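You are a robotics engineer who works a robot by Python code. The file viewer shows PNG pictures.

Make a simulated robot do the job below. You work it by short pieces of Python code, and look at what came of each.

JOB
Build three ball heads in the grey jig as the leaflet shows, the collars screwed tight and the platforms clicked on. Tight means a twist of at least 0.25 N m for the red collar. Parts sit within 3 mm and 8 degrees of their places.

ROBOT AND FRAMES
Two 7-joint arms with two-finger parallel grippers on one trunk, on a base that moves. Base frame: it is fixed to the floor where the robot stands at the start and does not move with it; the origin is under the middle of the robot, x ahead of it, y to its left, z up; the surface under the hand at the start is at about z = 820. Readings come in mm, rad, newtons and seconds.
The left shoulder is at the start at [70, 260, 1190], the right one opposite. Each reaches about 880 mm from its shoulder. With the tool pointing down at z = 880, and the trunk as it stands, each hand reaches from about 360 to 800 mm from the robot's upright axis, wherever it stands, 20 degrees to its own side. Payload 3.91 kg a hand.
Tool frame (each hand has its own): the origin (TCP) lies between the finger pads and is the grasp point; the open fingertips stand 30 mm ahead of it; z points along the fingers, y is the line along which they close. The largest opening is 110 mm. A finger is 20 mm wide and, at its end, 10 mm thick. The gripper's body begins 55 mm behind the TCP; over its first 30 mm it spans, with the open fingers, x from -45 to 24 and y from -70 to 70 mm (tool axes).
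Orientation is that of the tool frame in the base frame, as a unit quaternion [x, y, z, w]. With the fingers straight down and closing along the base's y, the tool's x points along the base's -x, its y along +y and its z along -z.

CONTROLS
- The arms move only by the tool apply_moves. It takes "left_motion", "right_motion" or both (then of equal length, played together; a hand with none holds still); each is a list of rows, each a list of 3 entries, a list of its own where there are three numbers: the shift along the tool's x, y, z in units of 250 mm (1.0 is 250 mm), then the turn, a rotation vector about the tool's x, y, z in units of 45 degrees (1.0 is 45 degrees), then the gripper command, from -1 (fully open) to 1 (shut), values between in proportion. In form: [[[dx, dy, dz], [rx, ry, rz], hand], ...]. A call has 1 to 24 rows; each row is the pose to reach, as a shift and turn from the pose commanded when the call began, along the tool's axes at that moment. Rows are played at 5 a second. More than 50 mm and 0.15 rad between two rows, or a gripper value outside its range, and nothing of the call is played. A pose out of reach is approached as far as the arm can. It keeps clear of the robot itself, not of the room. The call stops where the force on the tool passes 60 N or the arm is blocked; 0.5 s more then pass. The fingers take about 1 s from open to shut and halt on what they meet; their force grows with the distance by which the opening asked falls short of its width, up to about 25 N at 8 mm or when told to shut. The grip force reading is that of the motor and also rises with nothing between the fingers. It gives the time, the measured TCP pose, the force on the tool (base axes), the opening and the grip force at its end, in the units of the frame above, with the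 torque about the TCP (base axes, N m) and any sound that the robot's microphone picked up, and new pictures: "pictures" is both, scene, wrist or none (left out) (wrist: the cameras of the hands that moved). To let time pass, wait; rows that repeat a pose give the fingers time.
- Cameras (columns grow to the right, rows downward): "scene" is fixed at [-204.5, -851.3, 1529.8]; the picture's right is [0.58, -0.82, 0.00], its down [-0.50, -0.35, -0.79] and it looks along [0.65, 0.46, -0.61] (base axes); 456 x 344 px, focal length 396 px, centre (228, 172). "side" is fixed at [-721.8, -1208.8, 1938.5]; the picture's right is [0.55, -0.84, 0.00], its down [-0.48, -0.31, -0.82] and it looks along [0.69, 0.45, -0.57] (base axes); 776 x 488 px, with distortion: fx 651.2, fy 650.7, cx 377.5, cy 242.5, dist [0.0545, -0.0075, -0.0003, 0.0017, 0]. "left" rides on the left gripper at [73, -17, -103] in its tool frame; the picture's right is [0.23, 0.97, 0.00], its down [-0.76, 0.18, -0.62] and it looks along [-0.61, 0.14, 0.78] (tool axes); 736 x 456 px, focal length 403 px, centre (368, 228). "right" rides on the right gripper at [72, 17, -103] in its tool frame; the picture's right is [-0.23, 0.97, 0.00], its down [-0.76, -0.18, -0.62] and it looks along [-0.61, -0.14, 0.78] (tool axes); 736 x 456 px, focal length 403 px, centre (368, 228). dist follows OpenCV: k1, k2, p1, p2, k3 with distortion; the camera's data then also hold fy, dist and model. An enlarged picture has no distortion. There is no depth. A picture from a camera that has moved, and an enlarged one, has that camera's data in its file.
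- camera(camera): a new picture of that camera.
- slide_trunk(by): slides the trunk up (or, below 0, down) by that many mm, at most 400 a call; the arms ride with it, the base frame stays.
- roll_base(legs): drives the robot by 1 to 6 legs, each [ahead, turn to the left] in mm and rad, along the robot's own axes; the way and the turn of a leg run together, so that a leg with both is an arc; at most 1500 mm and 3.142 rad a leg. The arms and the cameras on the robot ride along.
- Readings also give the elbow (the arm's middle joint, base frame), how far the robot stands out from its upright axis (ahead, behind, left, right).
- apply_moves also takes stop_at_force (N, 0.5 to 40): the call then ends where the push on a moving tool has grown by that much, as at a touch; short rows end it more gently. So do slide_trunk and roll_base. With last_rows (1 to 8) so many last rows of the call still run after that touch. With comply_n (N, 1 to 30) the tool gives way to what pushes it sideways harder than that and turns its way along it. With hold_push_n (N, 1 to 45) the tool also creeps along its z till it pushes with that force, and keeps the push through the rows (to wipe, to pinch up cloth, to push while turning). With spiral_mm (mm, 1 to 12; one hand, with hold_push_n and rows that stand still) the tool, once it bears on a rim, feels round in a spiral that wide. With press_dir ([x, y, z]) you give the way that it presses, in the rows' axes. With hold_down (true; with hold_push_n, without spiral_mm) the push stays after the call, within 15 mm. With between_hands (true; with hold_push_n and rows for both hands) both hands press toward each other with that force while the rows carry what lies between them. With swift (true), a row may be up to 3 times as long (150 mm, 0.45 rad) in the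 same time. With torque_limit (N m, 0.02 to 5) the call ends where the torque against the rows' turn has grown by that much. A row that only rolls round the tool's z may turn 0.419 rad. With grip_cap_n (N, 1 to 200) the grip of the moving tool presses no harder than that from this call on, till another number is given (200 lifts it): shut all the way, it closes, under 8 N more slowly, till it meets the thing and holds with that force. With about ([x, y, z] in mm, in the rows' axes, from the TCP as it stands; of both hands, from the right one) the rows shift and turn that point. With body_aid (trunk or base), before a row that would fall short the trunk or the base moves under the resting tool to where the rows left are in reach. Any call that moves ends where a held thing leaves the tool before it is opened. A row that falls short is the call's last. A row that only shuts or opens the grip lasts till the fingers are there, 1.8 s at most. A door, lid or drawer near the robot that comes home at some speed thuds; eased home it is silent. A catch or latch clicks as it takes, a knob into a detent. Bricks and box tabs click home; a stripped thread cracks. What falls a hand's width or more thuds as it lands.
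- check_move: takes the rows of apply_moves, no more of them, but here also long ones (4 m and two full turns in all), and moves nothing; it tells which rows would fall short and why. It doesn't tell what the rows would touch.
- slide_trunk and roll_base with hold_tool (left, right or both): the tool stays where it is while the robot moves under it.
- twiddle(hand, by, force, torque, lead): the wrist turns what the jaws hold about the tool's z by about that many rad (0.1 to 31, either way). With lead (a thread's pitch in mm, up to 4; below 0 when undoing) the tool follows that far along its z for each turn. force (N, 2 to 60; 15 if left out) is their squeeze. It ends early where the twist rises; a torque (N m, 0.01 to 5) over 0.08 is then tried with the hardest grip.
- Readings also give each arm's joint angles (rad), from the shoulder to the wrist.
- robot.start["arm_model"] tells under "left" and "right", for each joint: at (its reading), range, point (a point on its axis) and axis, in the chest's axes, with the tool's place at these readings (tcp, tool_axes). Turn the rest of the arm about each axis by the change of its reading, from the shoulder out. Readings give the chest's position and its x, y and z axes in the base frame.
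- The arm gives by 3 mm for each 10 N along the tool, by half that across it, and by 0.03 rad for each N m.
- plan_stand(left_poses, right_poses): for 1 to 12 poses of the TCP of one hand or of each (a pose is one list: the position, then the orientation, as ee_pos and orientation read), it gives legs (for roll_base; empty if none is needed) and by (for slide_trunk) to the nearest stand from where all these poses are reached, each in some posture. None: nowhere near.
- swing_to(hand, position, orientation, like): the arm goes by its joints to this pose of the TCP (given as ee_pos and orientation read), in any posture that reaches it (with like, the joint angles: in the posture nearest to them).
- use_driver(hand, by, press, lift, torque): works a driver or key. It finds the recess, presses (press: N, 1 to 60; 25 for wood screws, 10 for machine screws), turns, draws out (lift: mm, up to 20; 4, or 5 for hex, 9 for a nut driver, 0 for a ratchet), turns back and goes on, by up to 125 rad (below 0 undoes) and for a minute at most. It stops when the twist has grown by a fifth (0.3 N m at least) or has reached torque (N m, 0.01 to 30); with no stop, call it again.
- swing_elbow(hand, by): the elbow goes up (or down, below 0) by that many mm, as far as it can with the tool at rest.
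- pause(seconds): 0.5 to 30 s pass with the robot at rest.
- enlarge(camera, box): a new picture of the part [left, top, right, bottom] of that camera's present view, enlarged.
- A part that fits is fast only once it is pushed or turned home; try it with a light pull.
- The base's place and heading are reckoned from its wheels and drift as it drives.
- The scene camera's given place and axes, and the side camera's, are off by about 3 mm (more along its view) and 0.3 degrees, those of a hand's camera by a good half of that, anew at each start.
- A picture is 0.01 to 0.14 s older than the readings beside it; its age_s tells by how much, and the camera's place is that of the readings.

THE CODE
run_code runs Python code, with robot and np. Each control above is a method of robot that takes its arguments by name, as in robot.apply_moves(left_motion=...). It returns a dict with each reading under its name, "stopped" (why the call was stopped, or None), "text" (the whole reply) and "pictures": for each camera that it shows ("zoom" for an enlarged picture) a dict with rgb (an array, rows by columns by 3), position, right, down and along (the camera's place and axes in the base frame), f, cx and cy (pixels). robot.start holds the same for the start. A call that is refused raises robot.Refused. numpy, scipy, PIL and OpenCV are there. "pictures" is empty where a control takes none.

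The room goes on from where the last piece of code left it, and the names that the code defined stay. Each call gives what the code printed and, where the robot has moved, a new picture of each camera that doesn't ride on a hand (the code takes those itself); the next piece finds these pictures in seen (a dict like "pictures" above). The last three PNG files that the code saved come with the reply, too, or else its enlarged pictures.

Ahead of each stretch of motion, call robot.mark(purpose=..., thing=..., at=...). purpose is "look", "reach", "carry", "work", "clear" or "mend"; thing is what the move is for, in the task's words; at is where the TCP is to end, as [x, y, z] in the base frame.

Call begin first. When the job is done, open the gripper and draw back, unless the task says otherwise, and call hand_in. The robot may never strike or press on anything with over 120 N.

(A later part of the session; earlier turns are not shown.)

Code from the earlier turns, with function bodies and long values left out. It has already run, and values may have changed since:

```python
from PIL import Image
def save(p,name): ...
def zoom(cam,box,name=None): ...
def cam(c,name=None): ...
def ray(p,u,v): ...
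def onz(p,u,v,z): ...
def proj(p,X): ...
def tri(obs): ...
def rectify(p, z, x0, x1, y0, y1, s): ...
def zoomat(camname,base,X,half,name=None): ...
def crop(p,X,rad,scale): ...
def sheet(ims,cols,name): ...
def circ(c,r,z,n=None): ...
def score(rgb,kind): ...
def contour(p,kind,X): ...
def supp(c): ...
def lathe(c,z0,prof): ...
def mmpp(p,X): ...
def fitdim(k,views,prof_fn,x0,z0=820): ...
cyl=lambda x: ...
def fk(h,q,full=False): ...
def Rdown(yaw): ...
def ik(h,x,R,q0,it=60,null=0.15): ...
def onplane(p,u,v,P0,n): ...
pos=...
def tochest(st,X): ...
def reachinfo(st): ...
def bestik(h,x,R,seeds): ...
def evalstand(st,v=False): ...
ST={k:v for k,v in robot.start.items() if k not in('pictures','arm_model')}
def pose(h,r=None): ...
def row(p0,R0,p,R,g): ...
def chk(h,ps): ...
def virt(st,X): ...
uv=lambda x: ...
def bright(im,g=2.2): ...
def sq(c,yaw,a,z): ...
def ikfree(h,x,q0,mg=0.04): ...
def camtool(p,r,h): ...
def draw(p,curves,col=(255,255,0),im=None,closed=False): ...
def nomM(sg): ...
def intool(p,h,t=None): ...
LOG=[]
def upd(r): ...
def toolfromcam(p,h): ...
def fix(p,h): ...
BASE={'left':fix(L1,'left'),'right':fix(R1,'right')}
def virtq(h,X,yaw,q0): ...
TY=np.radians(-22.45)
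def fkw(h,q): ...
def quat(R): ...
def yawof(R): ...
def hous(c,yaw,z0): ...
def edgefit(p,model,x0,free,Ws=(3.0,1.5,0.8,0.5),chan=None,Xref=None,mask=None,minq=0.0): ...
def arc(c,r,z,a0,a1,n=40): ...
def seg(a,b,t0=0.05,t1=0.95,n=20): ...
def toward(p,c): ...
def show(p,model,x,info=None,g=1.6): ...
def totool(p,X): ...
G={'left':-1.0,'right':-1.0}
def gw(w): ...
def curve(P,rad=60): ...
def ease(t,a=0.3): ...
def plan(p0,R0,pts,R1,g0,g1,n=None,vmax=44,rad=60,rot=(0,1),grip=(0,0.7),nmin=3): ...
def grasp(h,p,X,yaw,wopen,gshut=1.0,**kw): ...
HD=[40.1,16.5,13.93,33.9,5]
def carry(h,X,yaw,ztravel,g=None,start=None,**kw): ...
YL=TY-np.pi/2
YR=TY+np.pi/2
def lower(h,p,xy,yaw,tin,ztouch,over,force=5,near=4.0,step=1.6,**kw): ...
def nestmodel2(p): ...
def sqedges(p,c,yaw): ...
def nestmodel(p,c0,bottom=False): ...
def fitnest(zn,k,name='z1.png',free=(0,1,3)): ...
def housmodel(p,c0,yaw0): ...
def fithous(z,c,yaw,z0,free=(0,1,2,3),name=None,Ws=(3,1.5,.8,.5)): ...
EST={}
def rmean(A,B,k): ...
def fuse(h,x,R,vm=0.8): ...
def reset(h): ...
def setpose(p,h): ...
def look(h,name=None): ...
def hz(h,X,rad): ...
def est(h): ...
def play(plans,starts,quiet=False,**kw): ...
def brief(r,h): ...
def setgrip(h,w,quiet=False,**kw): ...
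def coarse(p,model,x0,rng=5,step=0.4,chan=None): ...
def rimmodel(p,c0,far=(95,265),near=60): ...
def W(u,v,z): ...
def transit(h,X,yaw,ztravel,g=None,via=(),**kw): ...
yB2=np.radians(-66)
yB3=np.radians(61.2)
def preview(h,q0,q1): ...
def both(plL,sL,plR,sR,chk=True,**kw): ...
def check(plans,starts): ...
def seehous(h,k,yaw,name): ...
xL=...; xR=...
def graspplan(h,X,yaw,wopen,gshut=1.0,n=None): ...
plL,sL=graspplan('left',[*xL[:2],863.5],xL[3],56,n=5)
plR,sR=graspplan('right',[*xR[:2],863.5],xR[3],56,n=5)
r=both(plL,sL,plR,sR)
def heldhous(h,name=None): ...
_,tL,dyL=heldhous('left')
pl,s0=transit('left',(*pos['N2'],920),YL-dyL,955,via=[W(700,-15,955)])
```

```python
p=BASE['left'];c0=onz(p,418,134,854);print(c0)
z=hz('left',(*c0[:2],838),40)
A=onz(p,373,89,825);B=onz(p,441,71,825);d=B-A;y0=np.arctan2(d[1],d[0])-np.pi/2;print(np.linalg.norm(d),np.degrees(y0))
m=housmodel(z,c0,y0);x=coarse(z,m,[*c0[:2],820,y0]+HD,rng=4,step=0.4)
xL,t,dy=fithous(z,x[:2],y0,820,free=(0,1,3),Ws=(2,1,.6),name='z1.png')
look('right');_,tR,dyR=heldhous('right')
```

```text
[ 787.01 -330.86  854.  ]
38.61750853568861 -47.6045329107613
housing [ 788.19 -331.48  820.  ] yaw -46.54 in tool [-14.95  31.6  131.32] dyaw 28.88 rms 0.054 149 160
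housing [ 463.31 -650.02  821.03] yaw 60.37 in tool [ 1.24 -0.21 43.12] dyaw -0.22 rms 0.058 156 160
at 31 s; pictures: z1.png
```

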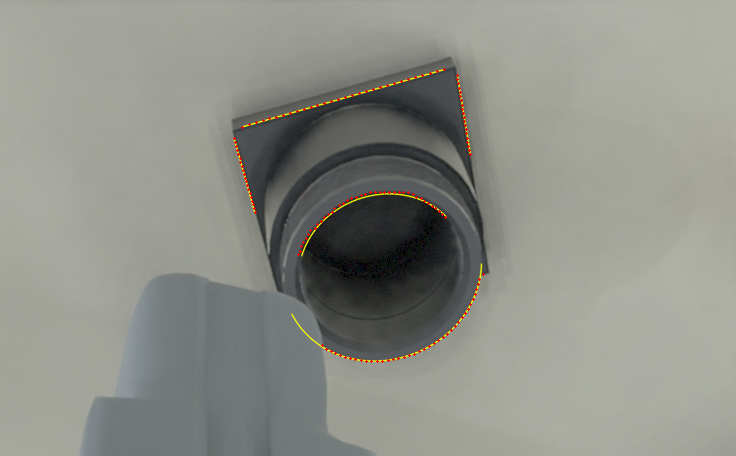

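```python
robot.mark(purpose='mend',thing='black housing 2 that slipped',at=[788,-331.5,861])
x0,R0=EST['left'][:2];X=np.r_[xL[:2],861]
pl=plan(x0,R0,[X+[0,0,60],X],Rdown(xL[3]),1.0,gw(58),n=10,rot=(0,0.65),grip=(0,0.25),rad=40)
pl+=[(X,Rdown(xL[3]),1.0)]
if check({'left':pl},{'left':(x0,R0)}):
    r=play({'left':pl},{'left':(x0,R0)})
    _,tL,dyL=heldhous('left','z1.png');print(r['text'][-600:])
```

```text
check: 11 rows; every row is in reach ; min hand gap 435
!! left off by [-2.59  3.08  0.6 ]
t=34.4 left pos=[ 785.6 -328.4  861.6] yaw=-46.4 lean=[0.26 0.02] F=[-0.7, -0.1, -0.2] T=[0.03, 0.02, 0.02] open=36.1 gf=25.2 q=[1.628, 0.36, -2.032, 1.054, -1.206, 0.253, 2.22] stopped=
housing [ 786.98 -329.05  820.59] yaw -46.66 in tool [-0.48 -0.05 41.13] dyaw -0.33 rms 0.062 129 160
647.3, 864.4]
right_orientation: [-0.505, 0.863, 0.0, 0.0]
right_wrist_force: [-0.4, 0.4, 0.3]
right_torque: [0.01, 0.01, 0.0]
right_opening: 35.8
right_grasp_force: 24.8
right_joint angles: [1.726, 0.206, -2.206, 1.271, -1.028, 0.316, 0.89]
right_elbow: [246.6, -635.0, 1231.8]
left joints allow a turn about the tool's z of: [5.411, -0.873]
trunk travel left (down, up): [-700.0, 240.0]
robot x, y, heading: [120.9, -108.5, -0.725]
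stands out: [698.0, 284.0, 450.0, 395.0]
chest position: [121.6, -109.4, 1192.6]
chest axes: [[0.748, -0.6637, -0.0003], [0.6637, 0.748, 0.0], [0.0003, -0.0002, 1.0]]
at 34 s; pictures: scene, side, z1.png
```

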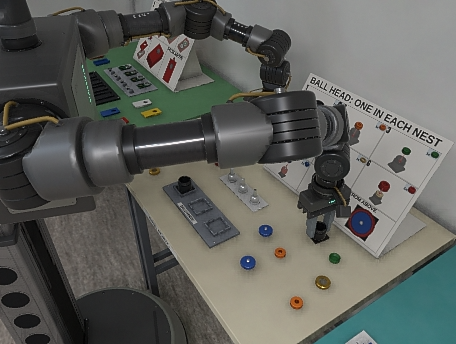

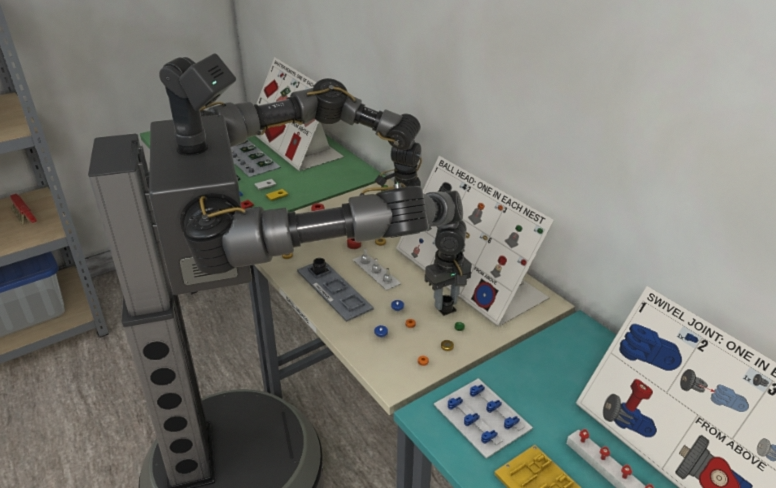

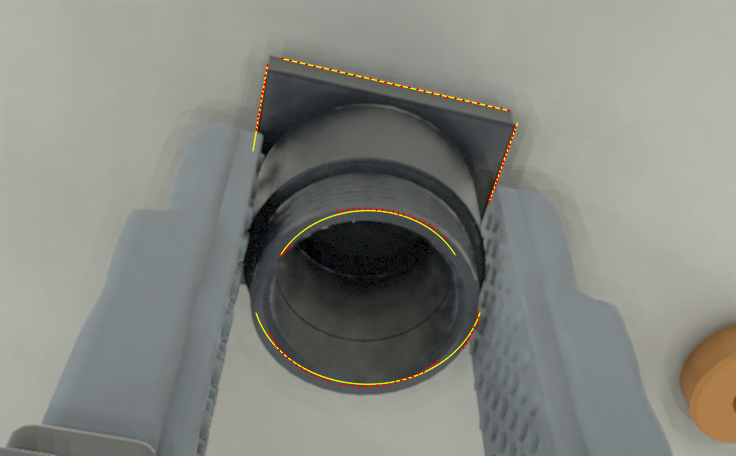

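```python
for l in LOG: print(l['time_s'],l['chest position'],np.array(l['chest axes'])[2,:2]*1000,l['right_ee_pos'],l['robot x, y, heading'])
def heldhous(h,name=None,zin=42):
    p=look(h);z=hz(h,p['tcp']+[0,0,-25],36);yaw=yawof(z['R']);m=housmodel(z,z['tcp'],yaw)
    x=coarse(z,m,[*z['tcp'][:2],z['tcp'][2]-zin,yaw]+HD,rng=4,step=0.35)
    return fithous(z,x[:2],yaw,x[2],name=name,Ws=(1,.6,.4))
_,tL,dyL=heldhous('left','z2.png',41)
robot.mark(purpose='carry',thing='black housing 2 to the middle nest',at=[*map(float,pos['N2']),870])
pl,s0=transit('left',(*pos['N2'],920),YL-dyL,950,via=[W(700,-15,950)],vmax=38)
if check({'left':pl},{'left':s0}):
    r=play({'left':pl},{'left':s0})
    assert not r['stopped']
    _,tL,dyL=heldhous('left',None,41)
    zn=hz('left',(*pos['N2'],834),42)
    pos['N2']=tuple(coarse(zn,nestmodel(zn,pos['N2']),[*pos['N2'],834,TY],rng=2.5,step=0.25)[:2]);xn=fitnest(zn,'N2')
```

```text
4.1 [120.2, -107.2, 1190.8] [-0.8  0.6] [137.6, -740.0, 1160.1] [120.9, -108.6, -0.725]
8.6 [122.2, -109.1, 1187.0] [ 0.  -0.4] [138.6, -741.8, 1158.6] [120.9, -108.6, -0.725]
10.9 [121.3, -108.5, 1191.6] [ 0.  -0.1] [138.6, -741.4, 1158.8] [120.9, -108.6, -0.725]
14.2 [121.6, -109.2, 1191.3] [-0.1 -0.4] [138.4, -741.7, 1158.5] [120.9, -108.6, -0.725]
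15.5 [121.9, -109.1, 1191.3] [ 0.1 -0.3] [138.8, -741.6, 1158.7] [120.9, -108.6, -0.725]
17.4 [121.7, -108.9, 1191.3] [-0.1 -0.1] [138.5, -741.5, 1158.7] [120.9, -108.6, -0.725]
18.2 [121.8, -109.0, 1191.3] [ 0.  -0.2] [138.5, -741.6, 1158.8] [120.9, -108.6, -0.725]
23.4 [121.9, -107.5, 1189.4] [ 0.2 -0.2] [393.5, -638.3, 1058.7] [120.9, -108.5, -0.725]
27.1 [121.8, -108.1, 1191.9] [0.4 0.1] [467.4, -644.8, 930.2] [120.9, -108.5, -0.725]
29.4 [121.6, -108.4, 1192.3] [ 0.2 -0.1] [465.3, -648.6, 865.2] [120.9, -108.5, -0.725]
31.3 [123.9, -110.0, 1193.2] [ 1.2 -1.9] [466.0, -649.1, 863.9] [121.0, -108.6, -0.725]
34.4 [121.6, -109.4, 1192.6] [ 0.3 -0.2] [465.0, -647.3, 864.4] [120.9, -108.5, -0.725]
housing [ 788.11 -330.44  821.04] yaw -46.77 in tool [-2.26 -0.19 40.69] dyaw -0.44 rms 0.055 150 160
check: 20 rows; every row is in reach ; min hand gap 305
t=38.7 left pos=[ 380.3 -356.6  920.7] yaw=-111.9 lean=[-0.09 -0.06] F=[0.6, -0.1, -1.0] T=[0.0, 0.05, -0.01] open=36.1 gf=24.7 q=[1.819, -0.099, -1.85, 2.051, -1.185, 0.08, 2.473] stopped=
housing [ 378.8  -358.13  879.73] yaw -112.07 in tool [-2.37 -0.1  40.77] dyaw -0.17 rms 0.066 151 160
nest [ 376.43 -357.76  833.8 ] -22.52 0.017 68 70
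at 39 s; pictures: scene, side, z2.png, z1.png
```

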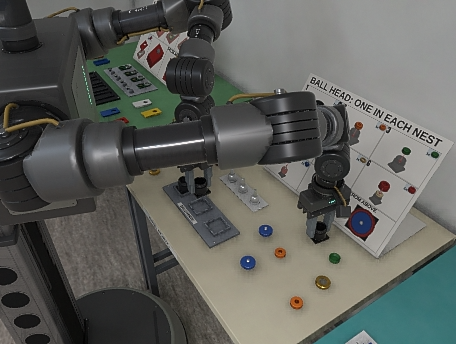

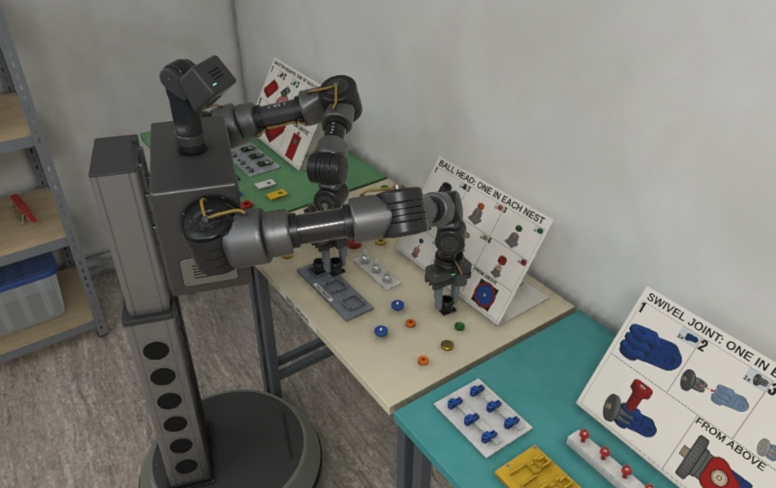

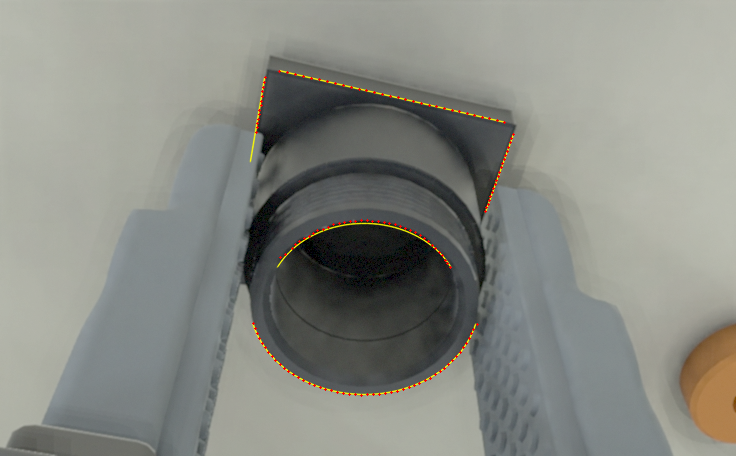

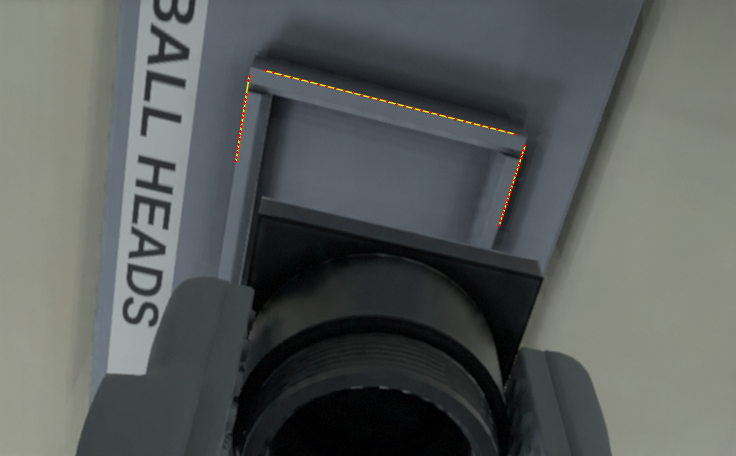

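```python
def look(h,name=None):
    p=cam(h,name);reset(h);BASE[h]=setpose(p,h);return BASE[h]
def est(h): reset(h);return EST[h][:2]
def play(plans,starts,quiet=False,**kw):
    n=max(len(v) for v in plans.values());plans={h:v+[v[-1]]*(n-len(v)) for h,v in plans.items()};starts=dict(starts);i=0
    while i<n:
        m={h+'_motion':[row(*starts[h],*w) for w in v[i:i+24]] for h,v in plans.items()}
        r=upd(robot.apply_moves(**m,**kw))
        for h,v in plans.items(): w=v[i:i+24][-1];starts[h]=w[:2];G[h]=w[2]
        if r['stopped']: break
        i+=24
    for h in('left','right'): reset(h)
    for h in plans:
        if not quiet: brief(r,h)
        print('     resid',h,EST[h][0]-starts[h][0])
    return r
def lower(h,xy,yaw,tin,ztouch,over,force=5,near=4.0,step=1.6,refine=None,**kw):
    x0,R0=est(h);R1=Rdown(yaw);off=R1@np.array(tin,float)
    A=np.r_[xy,ztouch+near]-off;dz=x0[2]-A[2]
    pl=plan(x0,R0,[A+[0,0,dz*0.5],A],R1,G[h],G[h],vmax=15,rot=(0,0.7),nmin=3)
    r=play({h:pl},{h:(x0,R0)},quiet=True);assert not r['stopped'],r['stopped']
    x1,Rm=est(h)
    if refine is not None: xy=refine(xy)
    held=x1+Rm@np.array(tin,float);d=np.r_[np.array(xy)-held[:2],ztouch-over-held[2]];print('   last correction',d)
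    assert np.linalg.norm(d[:2])<4
    n=int(np.ceil(-d[2]/step))
    pl=[(x1+np.r_[d[:2]*min(1,(i+1)/1.0),d[2]*(i+1)/n],Rm,G[h]) for i in range(n)]
    if np.linalg.norm(d[:2])>0.8: pl=[(x1+np.r_[d[:2],-0.3],Rm,G[h])]+pl
    r=play({h:pl},{h:(x1,Rm)},stop_at_force=force,**kw)
    print('   held point z ~',round(r[h+'_ee_pos'][2]+off[2],1),'aim',ztouch-over)
    return r
def seenest(h,k,name='z1.png'):
    look(h);zn=hz(h,(*pos[k],834),42)
    pos[k]=tuple(coarse(zn,nestmodel(zn,pos[k]),[*pos[k],834,TY],rng=2.5,step=0.25)[:2]);xn=fitnest(zn,k,name);pos[k]=tuple(xn[:2]);return xn
xn=seenest('left','N2',None)
r=lower('left',xn[:2],YL-dyL,tL,834,9.5,near=3.5,step=2)
look('left');z=hz('left',EST['left'][0]+[0,0,-30],38);Image.fromarray(bright(z['rgb'],1.7)).save('z1.png')
```

```text
nest [ 376.89 -358.51  833.8 ] -22.46 0.024 68 70
     resid left [-1.68 -0.55  0.43]
   last correction [  1.87   0.57 -13.43]
t=42.1 left pos=[ 377.  -355.6  869.6] yaw=-112.4 lean=[-0.25 -0.03] F=[-1.3, 0.9, 0.7] T=[0.01, 0.0, 0.03] open=36.1 gf=25.6 q=[1.705, -0.124, -1.932, 1.998, -1.168, -0.031, 2.428] stopped=stopped in row 8 (left hand): the force on the tool changed by as much as was asked; the c
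     resid left [-1.07  0.73  4.33]
   held point z ~ 828.8 aim 824.5
at 42 s; pictures: scene, side, z1.png
```

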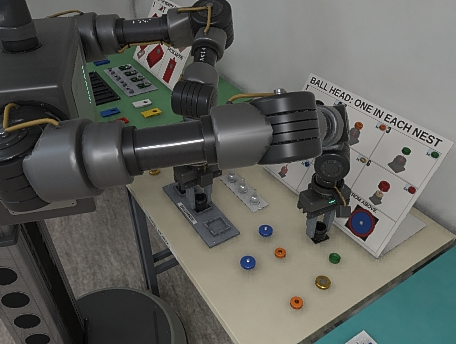

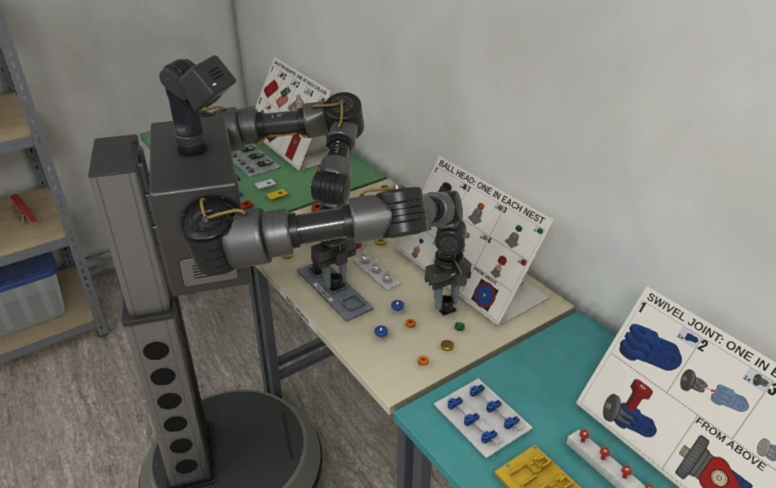

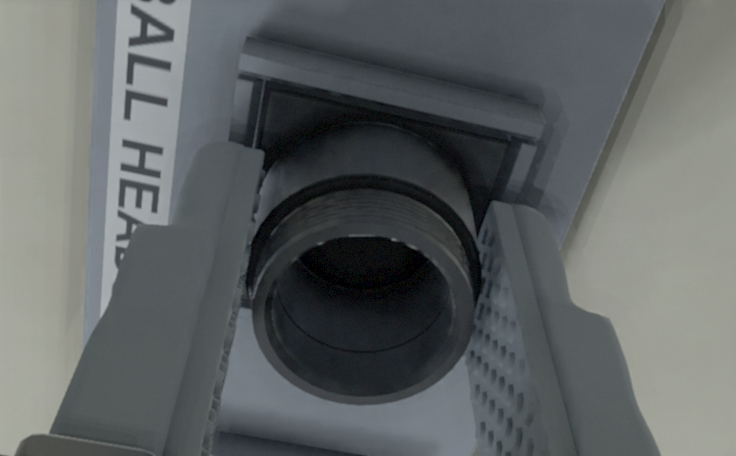

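```python
robot.mark(purpose='clear',thing='black housing 2',at=[377,-356,870])
r=setgrip('left',52,quiet=True)
for k in('O1','O2','O3','G1','G2','G3','Y1','Y2','Y3','R1','R2','R3'): pos[k]=(pos[k][0]-1.5,pos[k][1]-2.5)
_,tR,dyR=heldhous('right',None,43)
plL,sL=transit('left',(*pos['O1'],900),TY,935,g=50,via=[W(700,20,935)],rot=(0.3,0.95),n=22)
plR,sR=transit('right',(*pos['N3'],922),YR-dyR,945,vmax=32)
plR=[(sR[0],sR[1],G['right'])]*(22-len(plR))+plR
robot.mark(purpose='carry',thing='black housing 3 to the right nest (left hand reaches for an orange ring)',at=[*map(float,pos['N3']),872])
r=both(plL,sL,plR,sR)
assert r and not r['stopped']
_,tR,dyR=heldhous('right',None,43)
xn=seenest('right','N3')
look('left','l.png');zo=hz('left',(*pos['O1'],826),24);save(zo,'z2.png')
```

```text
resid left [ 0.   0.3 -0.5]
housing [ 464.49 -648.66  821.38] yaw 60.52 in tool [ 1.25 -0.19 43.12] dyaw -0.14 rms 0.052 154 160
check: 22 rows; every row is in reach ; min hand gap 305
t=47.9 left pos=[ 862.7 -287.9  903.1] yaw=-22.7 lean=[0.36 0.04] F=[-0.2, 0.5, -0.4] T=[0.03, -0.01, -0.02] open=50.0 gf=0.0 q=[1.669, 0.354, -2.11, 0.735, -1.283, 0.428, 2.318] stopped=
     resid left [ 0.2 -0.4  3.1]
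t=47.9 right pos=[ 345.2 -436.6  921.5] yaw=67.6 lean=[-0.03  0.25] F=[-0.4, 0.5, -0.8] T=[0.0, 0.03, -0.01] open=35.8 gf=24.9 q=[1.862, 0.197, -1.969, 2.22, -1.127, 0.033, 1.637] stopped=
     resid right [-0.62 -1.77 -0.5 ]
housing [ 344.85 -437.66  878.39] yaw 67.2 in tool [ 1.28 -0.18 43.1 ] dyaw -0.37 rms 0.07 143 160
nest [ 344.22 -435.18  833.8 ] -22.41 0.021 68 70
at 48 s; pictures: scene, side, z1.png, l.png, z2.png
```

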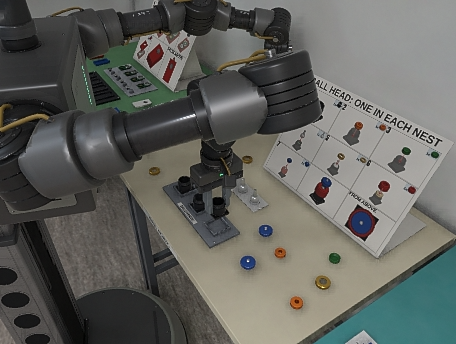

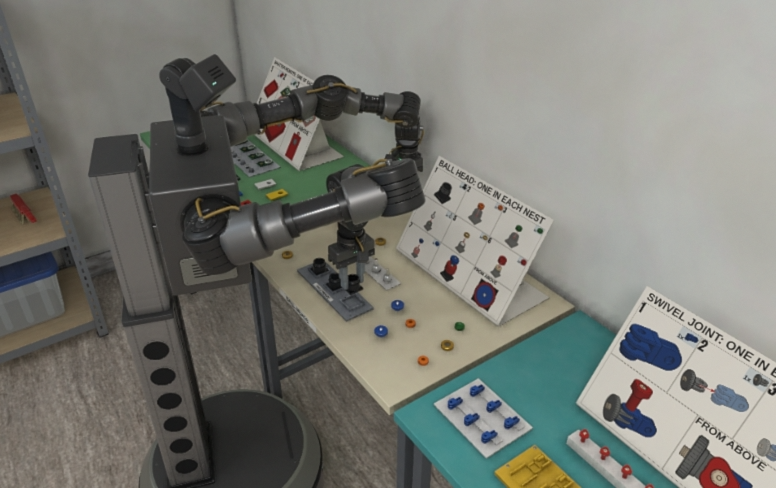

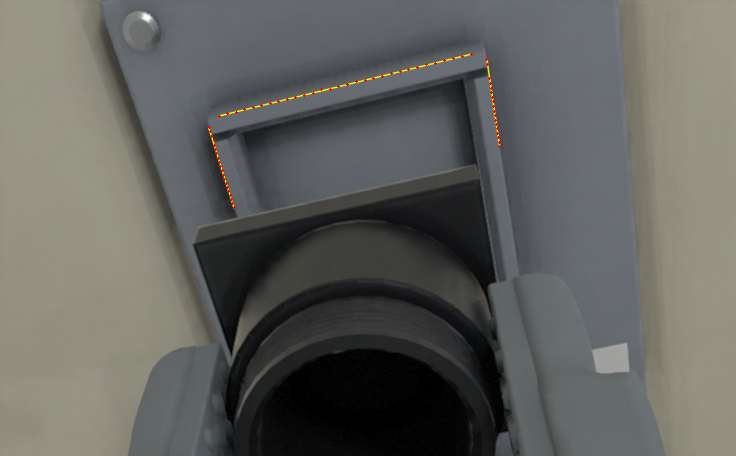

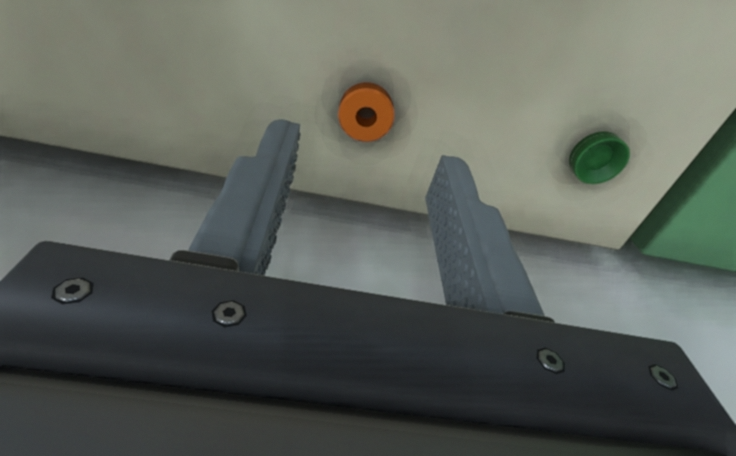

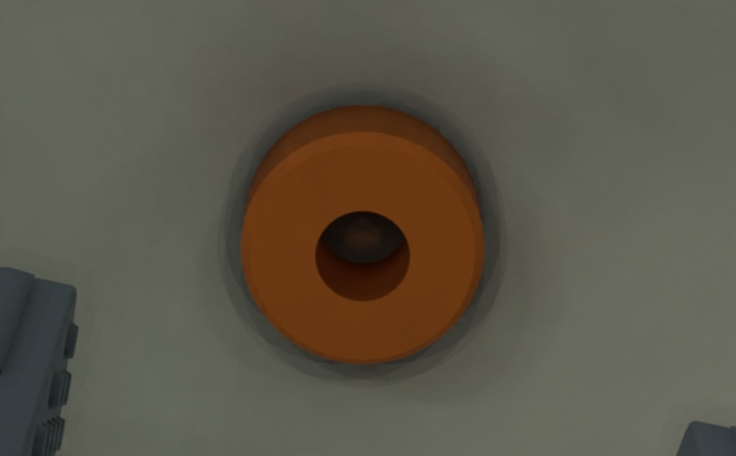

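```python
r=lower('right',xn[:2],YR-dyR,tR,834,9.0,near=3.5,step=2)
look('right');z=hz('right',EST['right'][0]+[0,0,-30],38);Image.fromarray(bright(z['rgb'],1.7)).save('z1.png')
look('left');zo=hz('left',(*pos['O1'],826),24)
dg=np.radians
def omodel(p,c0,w=80):
    a=toward(p,c0)
    def m(x): # x,y,z0,r,h,rh
        c=x[:2];return [(arc(c,x[3],x[2]+x[4]-0.6,a+np.pi-dg(w),a+np.pi+dg(w)),0),(arc(c,x[3],x[2]+0.6,a-dg(w*.7),a+dg(w*.7)),0),(arc(c,x[5],x[2]+x[4],a-np.pi,a+np.pi*0.95,50),0),(arc(c,x[5],x[2],a+np.pi-dg(40),a+np.pi+dg(40),20),0)]
    return m
def centroid(p,kind,X,zc):
    c=contour(p,kind,X);return onz(p,*(c.min(0)+c.max(0))/2,zc)
c0=centroid(zo,'O',(*pos['O1'],826),825.3);print(c0)
m=omodel(zo,c0);x,info=edgefit(zo,m,[*c0[:2],820.6,12.6,9.4,4.9],[0,1,3,4,5],Ws=(1,.6,.4));print(x,info['rms'],info['n'],info['N'])
Image.fromarray(show(zo,m,x,info)).save('z2.png')
```

```text
resid right [0.67 0.82 1.6 ]
   last correction [ -0.84  -0.73 -14.1 ]
t=51.1 right pos=[ 344.6 -433.1  872.1] yaw=68.1 lean=[ 0.16 -0.03] F=[0.0, 0.6, 0.7] T=[0.03, -0.01, -0.01] open=35.8 gf=25.1 q=[1.744, 0.168, -2.026, 2.173, -1.122, -0.094, 1.6] stopped=stopped in row 8 (right hand): the force on the tool changed by as much as was asked; the 
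     resid right [0.24 0.73 4.  ]
   held point z ~ 829.0 aim 825.0
[ 863.34 -288.47  825.3 ]
[ 863.67 -288.55  820.6    12.57    9.62    4.92] 0.029762097443985523 150 150
at 51 s; pictures: scene, side, z1.png, z2.png
```

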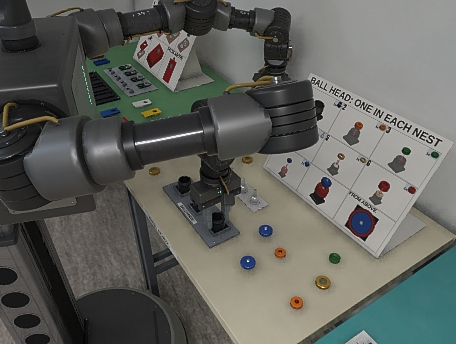

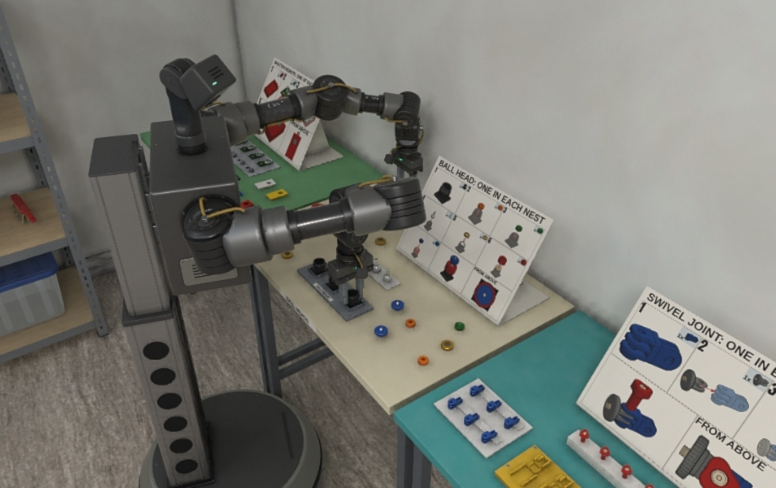

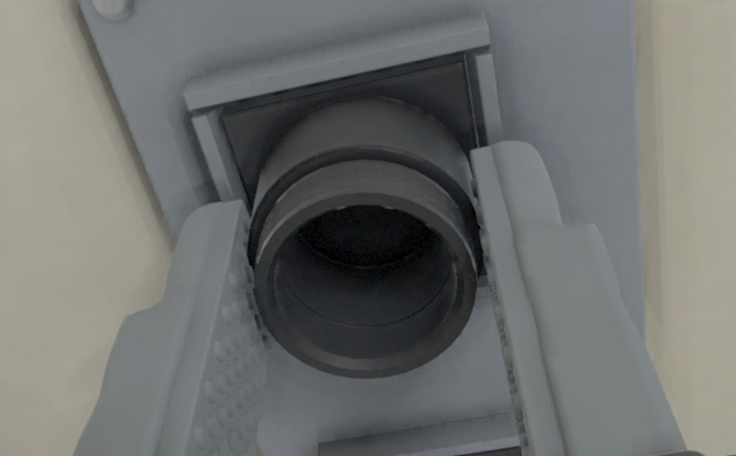

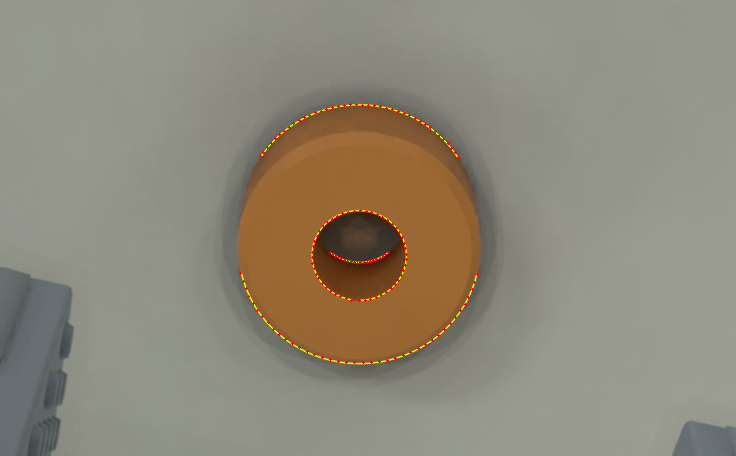

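```python
OD=[12.57,9.6,4.92];ZT=820.6
def descend(h,X,yaw,w,n=None,above=1.5):
    x0,R0=est(h);X=np.array(X,float)+[0,0,above];dz=x0[2]-X[2]
    return plan(x0,R0,[X+[0,0,dz*0.55],X],Rdown(yaw),G[h],gw(w),vmax=14,rot=(0,0.7),grip=(0,0.6),nmin=4,n=n),(x0,R0)
def shut(h,X,g=1.0,**kw):
    x0,R0=est(h);X=np.array(X,float);print('   last correction',X-x0);assert np.linalg.norm(X-x0)<8
    return play({h:[(X,R0,G[h]),(X,R0,g)]},{h:(x0,R0)},**kw)
def pad(pl,s,h,n): return [(s[0],s[1],G[h])]*(n-len(pl))+pl
def seeO(h,k,name=None):
    look(h);z=hz(h,(*pos[k],826),26);c0=centroid(z,'O',(*pos[k],826),ZT+4.7)
    m=omodel(z,c0);x,info=edgefit(z,m,[*c0[:2],ZT]+OD,[0,1],Ws=(1,.6));x2,_=edgefit(z,m,x,[0,1,2],Ws=(.5,));print(k,x[:2],'free z',x2[:3],round(info['rms'],3),info['n'])
    if name: Image.fromarray(show(z,m,x,info)).save(name)
    pos[k]=tuple(x[:2]);return x
def heldO(h,name=None,zin=34.8):
    p=look(h);X=p['tcp']+p['R']@[0,0,zin];z=hz(h,X+[0,0,5],24);m=omodel(z,X,w=50)
    x=coarse(z,m,[*X]+OD,rng=4,step=0.3);x,info=edgefit(z,m,x,[0,1,2],Ws=(1,.6,.4));t=totool(z,x[:3]);print('held',t,round(info['rms'],3),info['n'],info['N'])
    if name: Image.fromarray(show(z,m,x,info)).save(name)
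    return t
brief(ST,'left')
robot.mark(purpose='clear',thing='black housing 3',at=[345,-433,872])
setgrip('right',52,quiet=True)
xo=seeO('left','O1')
XL=np.r_[xo[:2],ZT+34.8]
plR,sR=transit('right',(*pos['O2'],900),YR,925,g=48,vmax=38)
plL,sL=descend('left',XL,TY,42,n=6)
robot.mark(purpose='reach',thing='orange rings',at=[float(v) for v in XL])
r=both(pad(plL,sL,'left',len(plR)),sL,plR,sR);assert r and not r['stopped']
r=shut('left',XL)
tL=heldO('left','z1.png')
xo2=seeO('right','O2','z2.png')
```

```text
t=51.1 left pos=[ 862.6 -288.1  903.2] yaw=-22.7 lean=[0.36 0.04] F=[-1.09, 1.08, 0.31] T=[0.0, -0.01, -0.03] open=50.0 gf=0.0 q=[1.669, 0.354, -2.11, 0.737, -1.283, 0.426, 2.318] stopped=stopped in row 8 (right hand): the force on the tool changed by as much as was asked; the 
     resid right [-0.2  0.6  0. ]
O1 [ 863.69 -288.51] free z [ 863.69 -288.51  820.61] 0.03 150
check: 9 rows; every row is in reach ; min hand gap 538
t=54.4 left pos=[ 865.  -288.2  857.1] yaw=-22.6 lean=[-0.11  0.02] F=[0.1, 0.0, 0.5] T=[0.03, 0.01, -0.02] open=42.4 gf=0.0 q=[1.58, 0.318, -2.133, 0.63, -1.223, 0.45, 2.292] stopped=
     resid left [1.31 0.31 0.2 ]
t=54.4 right pos=[ 362.7 -602.1  898.4] yaw=67.7 lean=[-0.22 -0.29] F=[0.2, 0.1, -0.5] T=[-0.01, -0.01, 0.0] open=49.1 gf=0.1 q=[1.826, 0.454, -2.091, 1.845, -1.127, 0.112, 1.019] stopped=
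     resid right [ 0.2 -0.6 -1.6]
   last correction [-1.31 -0.31 -1.7 ]
t=55.3 left pos=[ 863.5 -290.1  855.4] yaw=-22.6 lean=[-0.11  0.02] F=[-0.3, -0.1, 0.7] T=[0.03, -0.01, 0.01] open=23.9 gf=24.4 q=[1.578, 0.321, -2.122, 0.644, -1.223, 0.436, 2.299] stopped=
     resid left [-0.19 -1.59  0.  ]
held [-0.47 -0.15 35.23] 0.022 150 150
O2 [ 362.22 -601.21] free z [ 362.19 -601.26  820.74] 0.05 150
at 55 s; pictures: scene, side, z1.png, z2.png
```

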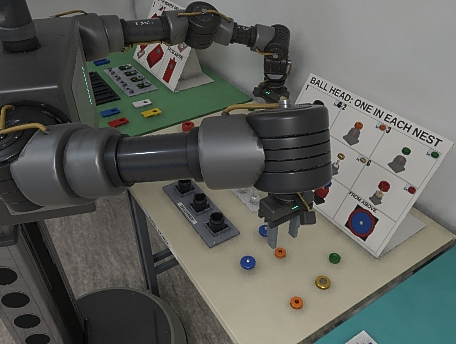

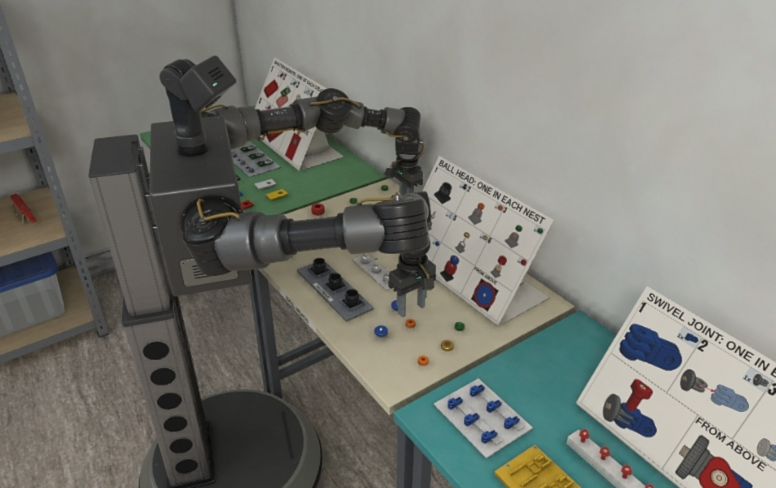

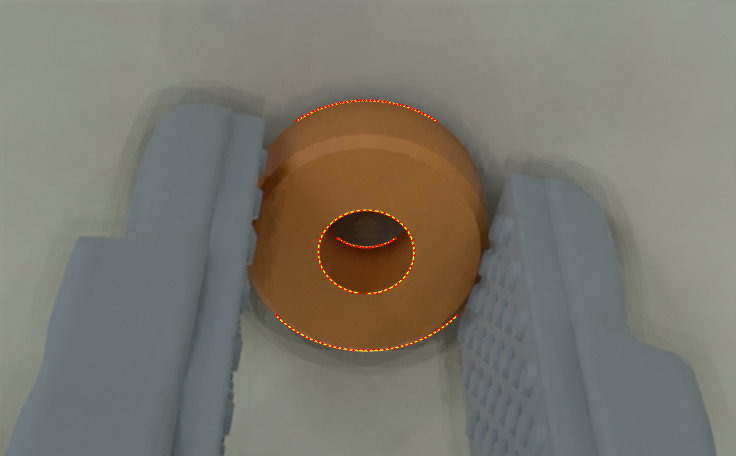

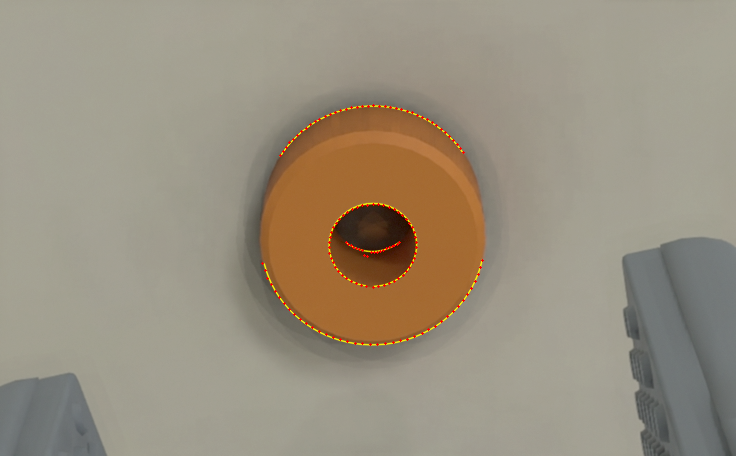

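```python
ZRIM=862.8
pos['N1']=(409.0,-277.7);pos['N2']=(376.7,-357.3);pos['N3']=(344.3,-434.8)
XR=np.r_[xo2[:2],ZT+34.6]
plL,sL=transit('left',(*pos['N1'],935),YL,945,via=[W(700,10,945)],rot=(0.08,0.75),vmax=38)
plR,sR=descend('right',XR,YR,42,n=6,above=0)
plR=plR+[plR[-1]]+[(plR[-1][0],plR[-1][1],1.0)]
robot.mark(purpose='carry',thing='orange ring to the left housing (right hand grips the next one)',at=[*pos['N1'],893])
r=both(plL,sL,plR,sR);assert r and not r['stopped']
tR=heldO('right');tL=heldO('left')
look('left');z=hz('left',(*pos['N1'],852),36)
Image.fromarray(np.vstack([bright(z['rgb'],1.7),draw(z,[circ(pos['N1'],16.5,ZRIM),circ(pos['N1'],13.93,ZRIM),circ(pos['N1'],18.25,ZRIM-11),sq(pos['N1'],TY,49,834)],im=bright(z['rgb'],1.7),closed=True)])).save('z1.png')
```

```text
check: 21 rows; every row is in reach ; min hand gap 327
t=60.0 left pos=[ 407.3 -275.1  936.1] yaw=-112.3 lean=[ 0.   -0.41] F=[0.6, 0.6, -0.1] T=[-0.01, -0.01, 0.0] open=23.9 gf=24.9 q=[1.881, 0.049, -1.88, 2.36, -1.145, 0.016, 2.606] stopped=
     resid left [-1.7  2.6  1.1]
t=60.0 right pos=[ 363.1 -601.1  856.7] yaw=67.3 lean=[0.03 0.16] F=[-0.4, 0.2, 0.5] T=[-0.05, 0.0, 0.05] open=24.4 gf=25.0 q=[1.738, 0.44, -2.122, 1.803, -1.072, 0.044, 1.004] stopped=
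     resid right [0.88 0.11 1.5 ]
held [ 1.11 -0.05 36.47] 0.036 150 150
held [ 0.17 -0.31 34.3 ] 0.024 150 150
at 60 s; pictures: scene, side, z1.png
```

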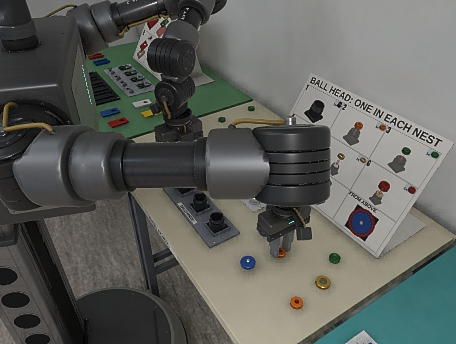

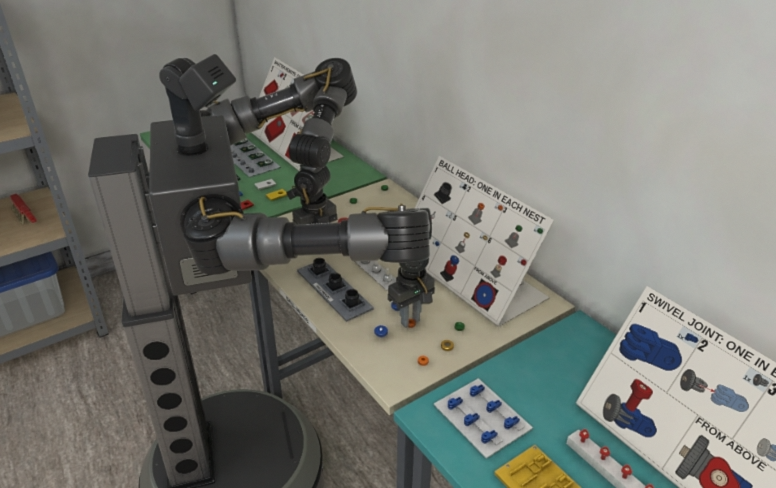

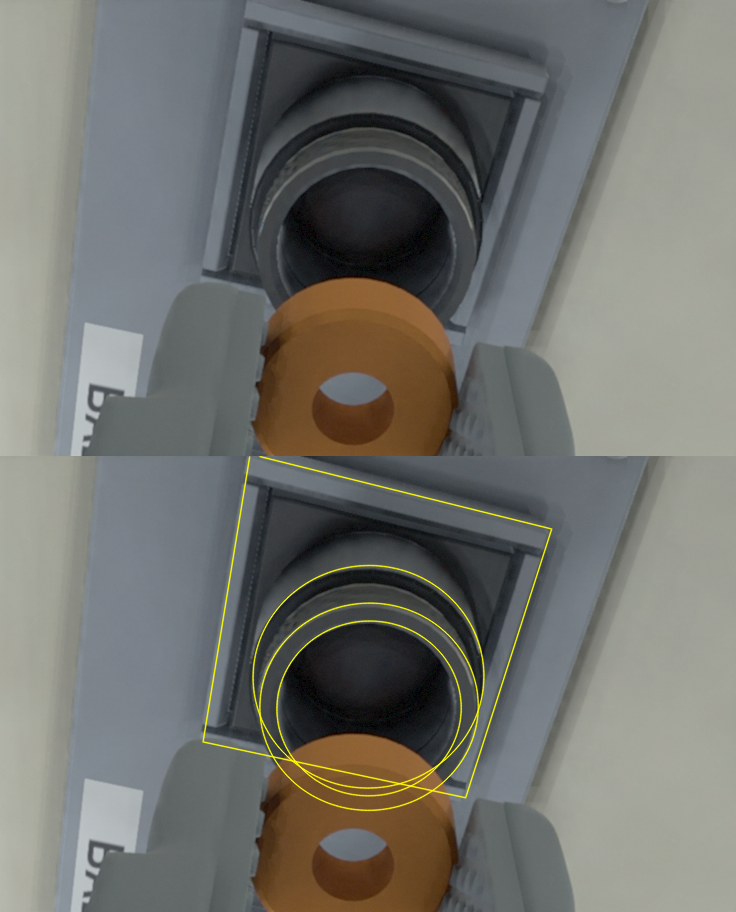

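```python
def rimmodel(p,c0,near=75,far=None,shoulder=False):
    a=toward(p,c0)
    def m(x):
        out=[(arc(x[:2],HD[2]+0.1,x[2],a-dg(near),a+dg(near),60),1)]
        if far: out+=[(arc(x[:2],HD[1],x[2],a+dg(far[0]),a+dg(far[1]),15),0),(arc(x[:2],HD[1],x[2],a-dg(far[1]),a-dg(far[0]),15),0)]
        return out
    return m
def seerim(h,k,name=None,near=75,far=(95,125),rng=3,upd_=True):
    look(h);z=hz(h,(*pos[k],ZRIM-3),27);m=rimmodel(z,pos[k],near,far)
    x=coarse(z,m,[*pos[k],ZRIM],rng=rng,step=0.25);x,info=edgefit(z,m,x,[0,1],Ws=(.8,.5));x2,_=edgefit(z,m,x,[0,1,2],Ws=(.4,))
    print('rim',k,x[:2],'moved',x[:2]-pos[k],'free z',x2,round(info['rms'],3),info['n'],info['N'])
    if name: Image.fromarray(show(z,m,x,info,1.7)).save(name)
    if upd_: pos[k]=tuple(x[:2])
    return x[:2]
def heldO(h,zin,name=None):
    p=look(h);X=p['tcp']+p['R']@[0,0,zin];z=hz(h,X+[0,0,5],24);m=omodel(z,X,w=50)
    x=coarse(z,m,[*X]+OD,rng=3,step=0.3);x,info=edgefit(z,m,x,[0,1],Ws=(1,.6,.4));t=totool(z,x[:3]);x2,_=edgefit(z,m,x,[0,1,2],Ws=(.4,))
    print('held',t,'free z',totool(z,x2[:3]),round(info['rms'],3),info['n'],info['N'])
    if name: Image.fromarray(show(z,m,x,info)).save(name)
    return t
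def near_(h,xy,yaw,tin,zb,vmax=15):
    x0,R0=est(h);R1=Rdown(yaw);A=np.r_[xy,zb]-R1@np.array(tin,float);dz=x0[2]-A[2]
    pl=plan(x0,R0,[A+[0,0,dz*0.5],A],R1,G[h],G[h],vmax=vmax,rot=(0,0.7),nmin=3)
    r=play({h:pl},{h:(x0,R0)},quiet=True);assert not r['stopped'],r['stopped'];return r
def insert(h,xy,tin,zend,force=4,step=1.6,**kw):
    x1,Rm=est(h);held=x1+Rm@np.array(tin,float);d=np.r_[np.array(xy)-held[:2],zend-held[2]];print('   last correction',d)
    assert np.linalg.norm(d[:2])<4
    n=int(np.ceil(-d[2]/step))
    pl=[(x1+np.r_[d[:2],d[2]*(i+1)/n],Rm,G[h]) for i in range(n)]
    if np.linalg.norm(d[:2])>0.7: pl=[(x1+np.r_[d[:2],-0.3],Rm,G[h])]+pl
    r=play({h:pl},{h:(x1,Rm)},stop_at_force=force,**kw)
    x2,R2=est(h);print('   held point',x2+R2@np.array(tin,float),'aim',zend,'tips z',round(x2[2]-30,1));return r
tL=heldO('left',34.8)
xy=seerim('left','N1','z1.png')
near_('left',xy,YL,tL,ZRIM+4)
xy=seerim('left','N1','z2.png',near=50,far=None,rng=2.5)
print('offset',xy-(EST['left'][0]+EST['left'][1]@tL)[:2])
```

```text
held [-0.1  -0.26 34.8 ] free z [ 0.18 -0.31 34.29] 0.058 150 150
rim N1 [ 408.52 -278.15] moved [-0.48 -0.45] free z [ 408.49 -278.47  861.99] 0.071 79 90
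     resid left [ 0.11 -1.65 -2.4 ]
rim N1 [ 408.1  -278.21] moved [-0.41 -0.07] free z [ 407.5  -281.26  855.2 ] 0.055 60 60
offset [-0.58  1.29]
at 61 s; pictures: scene, side, z1.png, z2.png
```

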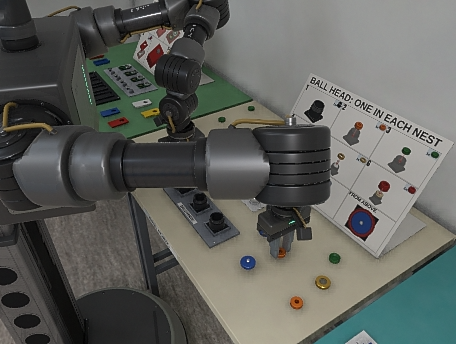

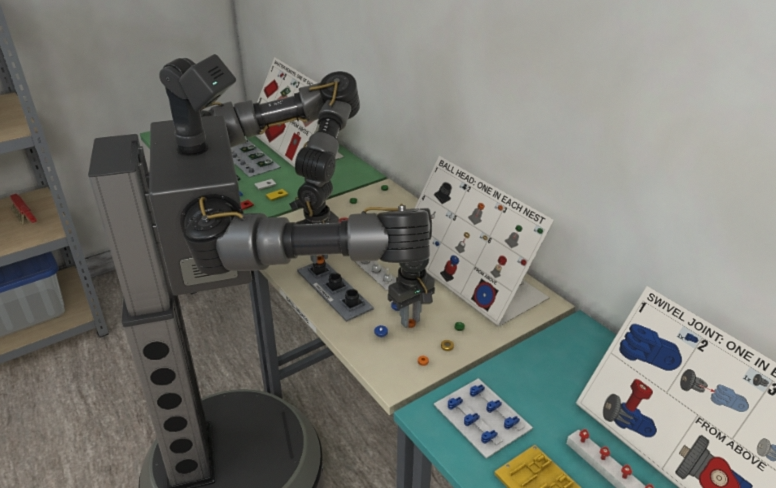

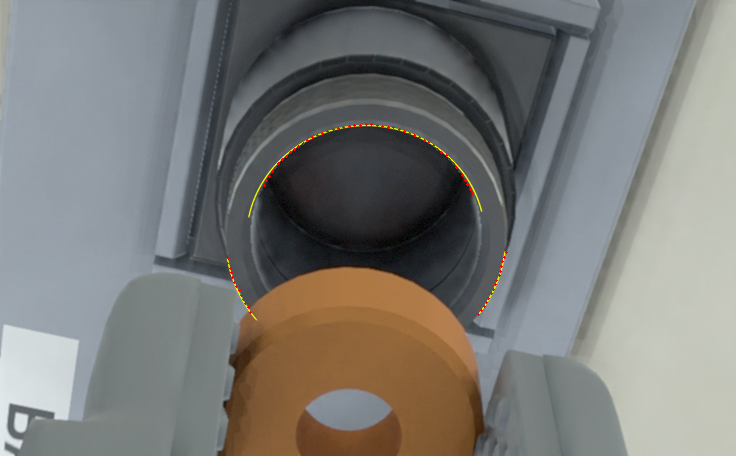

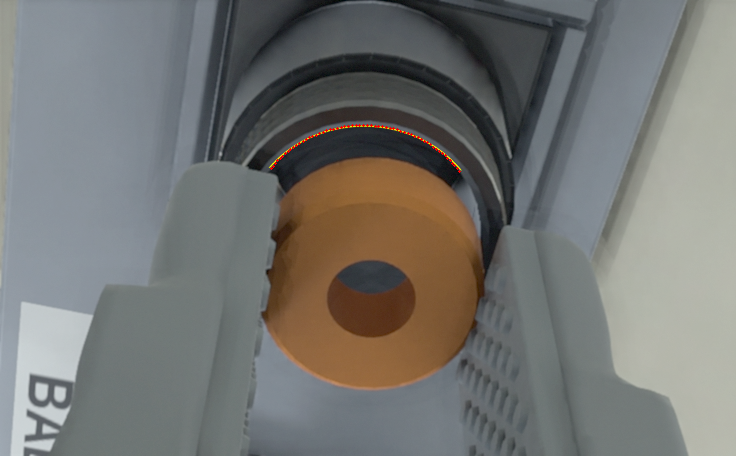

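```python
def rimmodel(p,c0,near=75,far=None):
    a=toward(p,c0)
    def m(x):
        out=[(arc(x[:2],13.45,x[2]-1.4,a-dg(near),a+dg(near),60),1)]
        if far: out+=[(arc(x[:2],HD[1],x[2],a+dg(far[0]),a+dg(far[1]),15),0),(arc(x[:2],HD[1],x[2],a-dg(far[1]),a-dg(far[0]),15),0)]
        return out
    return m
CMD={h:EST[h][0].copy() for h in EST}
def play(plans,starts,quiet=False,**kw):
    n=max(len(v) for v in plans.values());plans={h:v+[v[-1]]*(n-len(v)) for h,v in plans.items()};starts=dict(starts);i=0
    s0={h:starts[h][0].copy() for h in plans}
    while i<n:
        m={h+'_motion':[row(*starts[h],*w) for w in v[i:i+24]] for h,v in plans.items()}
        r=upd(robot.apply_moves(**m,**kw))
        for h,v in plans.items(): w=v[i:i+24][-1];starts[h]=w[:2];G[h]=w[2]
        if r['stopped']: break
        i+=24
    for h in('left','right'): reset(h)
    for h in plans:
        if not quiet: brief(r,h)
        d=starts[h][0]-s0[h];c=CMD[h]+d;e_=EST[h][0]-c
        if np.linalg.norm(d)>0.01 or r['stopped']: print('     resid',h,EST[h][0]-starts[h][0],'vs cmd',e_)
        if np.linalg.norm(e_[:2])>4.5 or 'hold_push_n' in kw or 'comply_n' in kw: c=EST[h][0].copy()
        elif r['stopped']: c=np.r_[c[:2]+0.2*e_[:2],EST[h][0][2]]
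        else: c=c+(0.3 if np.linalg.norm(d)>3 else 0.1)*e_
        CMD[h]=c
    return r
def cmd(h): reset(h);return CMD[h].copy(),EST[h][1]
CMD['left']=EST['left'][0]+[0.3,0.2,0.6];CMD['right']=EST['right'][0]-[0.4,0,0.4]
xy=seerim('left','N1',None,near=50,far=None,rng=2.5)
robot.mark(purpose='carry',thing='orange ring into the left housing',at=[*map(float,xy),893])
r=insert('left',xy,tL,ZRIM-7.5,force=4,step=1.5)
look('left');z=hz('left',(*pos['N1'],ZRIM),27);Image.fromarray(bright(z['rgb'],1.6)).save('z1.png')
```

```text
rim N1 [ 408.1  -278.15] moved [-0.    0.06] free z [ 408.11 -278.07  862.98] 0.014 60 60
   last correction [-0.58  1.35 -9.1 ]
t=63.3 left pos=[ 409.  -279.1  894.6] yaw=-112.7 lean=[0.1  0.48] F=[-0.4, 1.5, -0.1] T=[0.0, 0.04, -0.01] open=23.9 gf=24.8 q=[1.778, 0.024, -1.95, 2.297, -1.157, -0.075, 2.546] stopped=stopped in row 7 (left hand): the force on the tool changed by as much as was asked; the c
     resid left [ 0.68 -0.65  4.5 ] vs cmd [ 0.38 -0.85  3.9 ]
   held point [ 408.78 -278.8   859.8 ] aim 855.3 tips z 864.6
at 63 s; pictures: scene, side, z1.png
```

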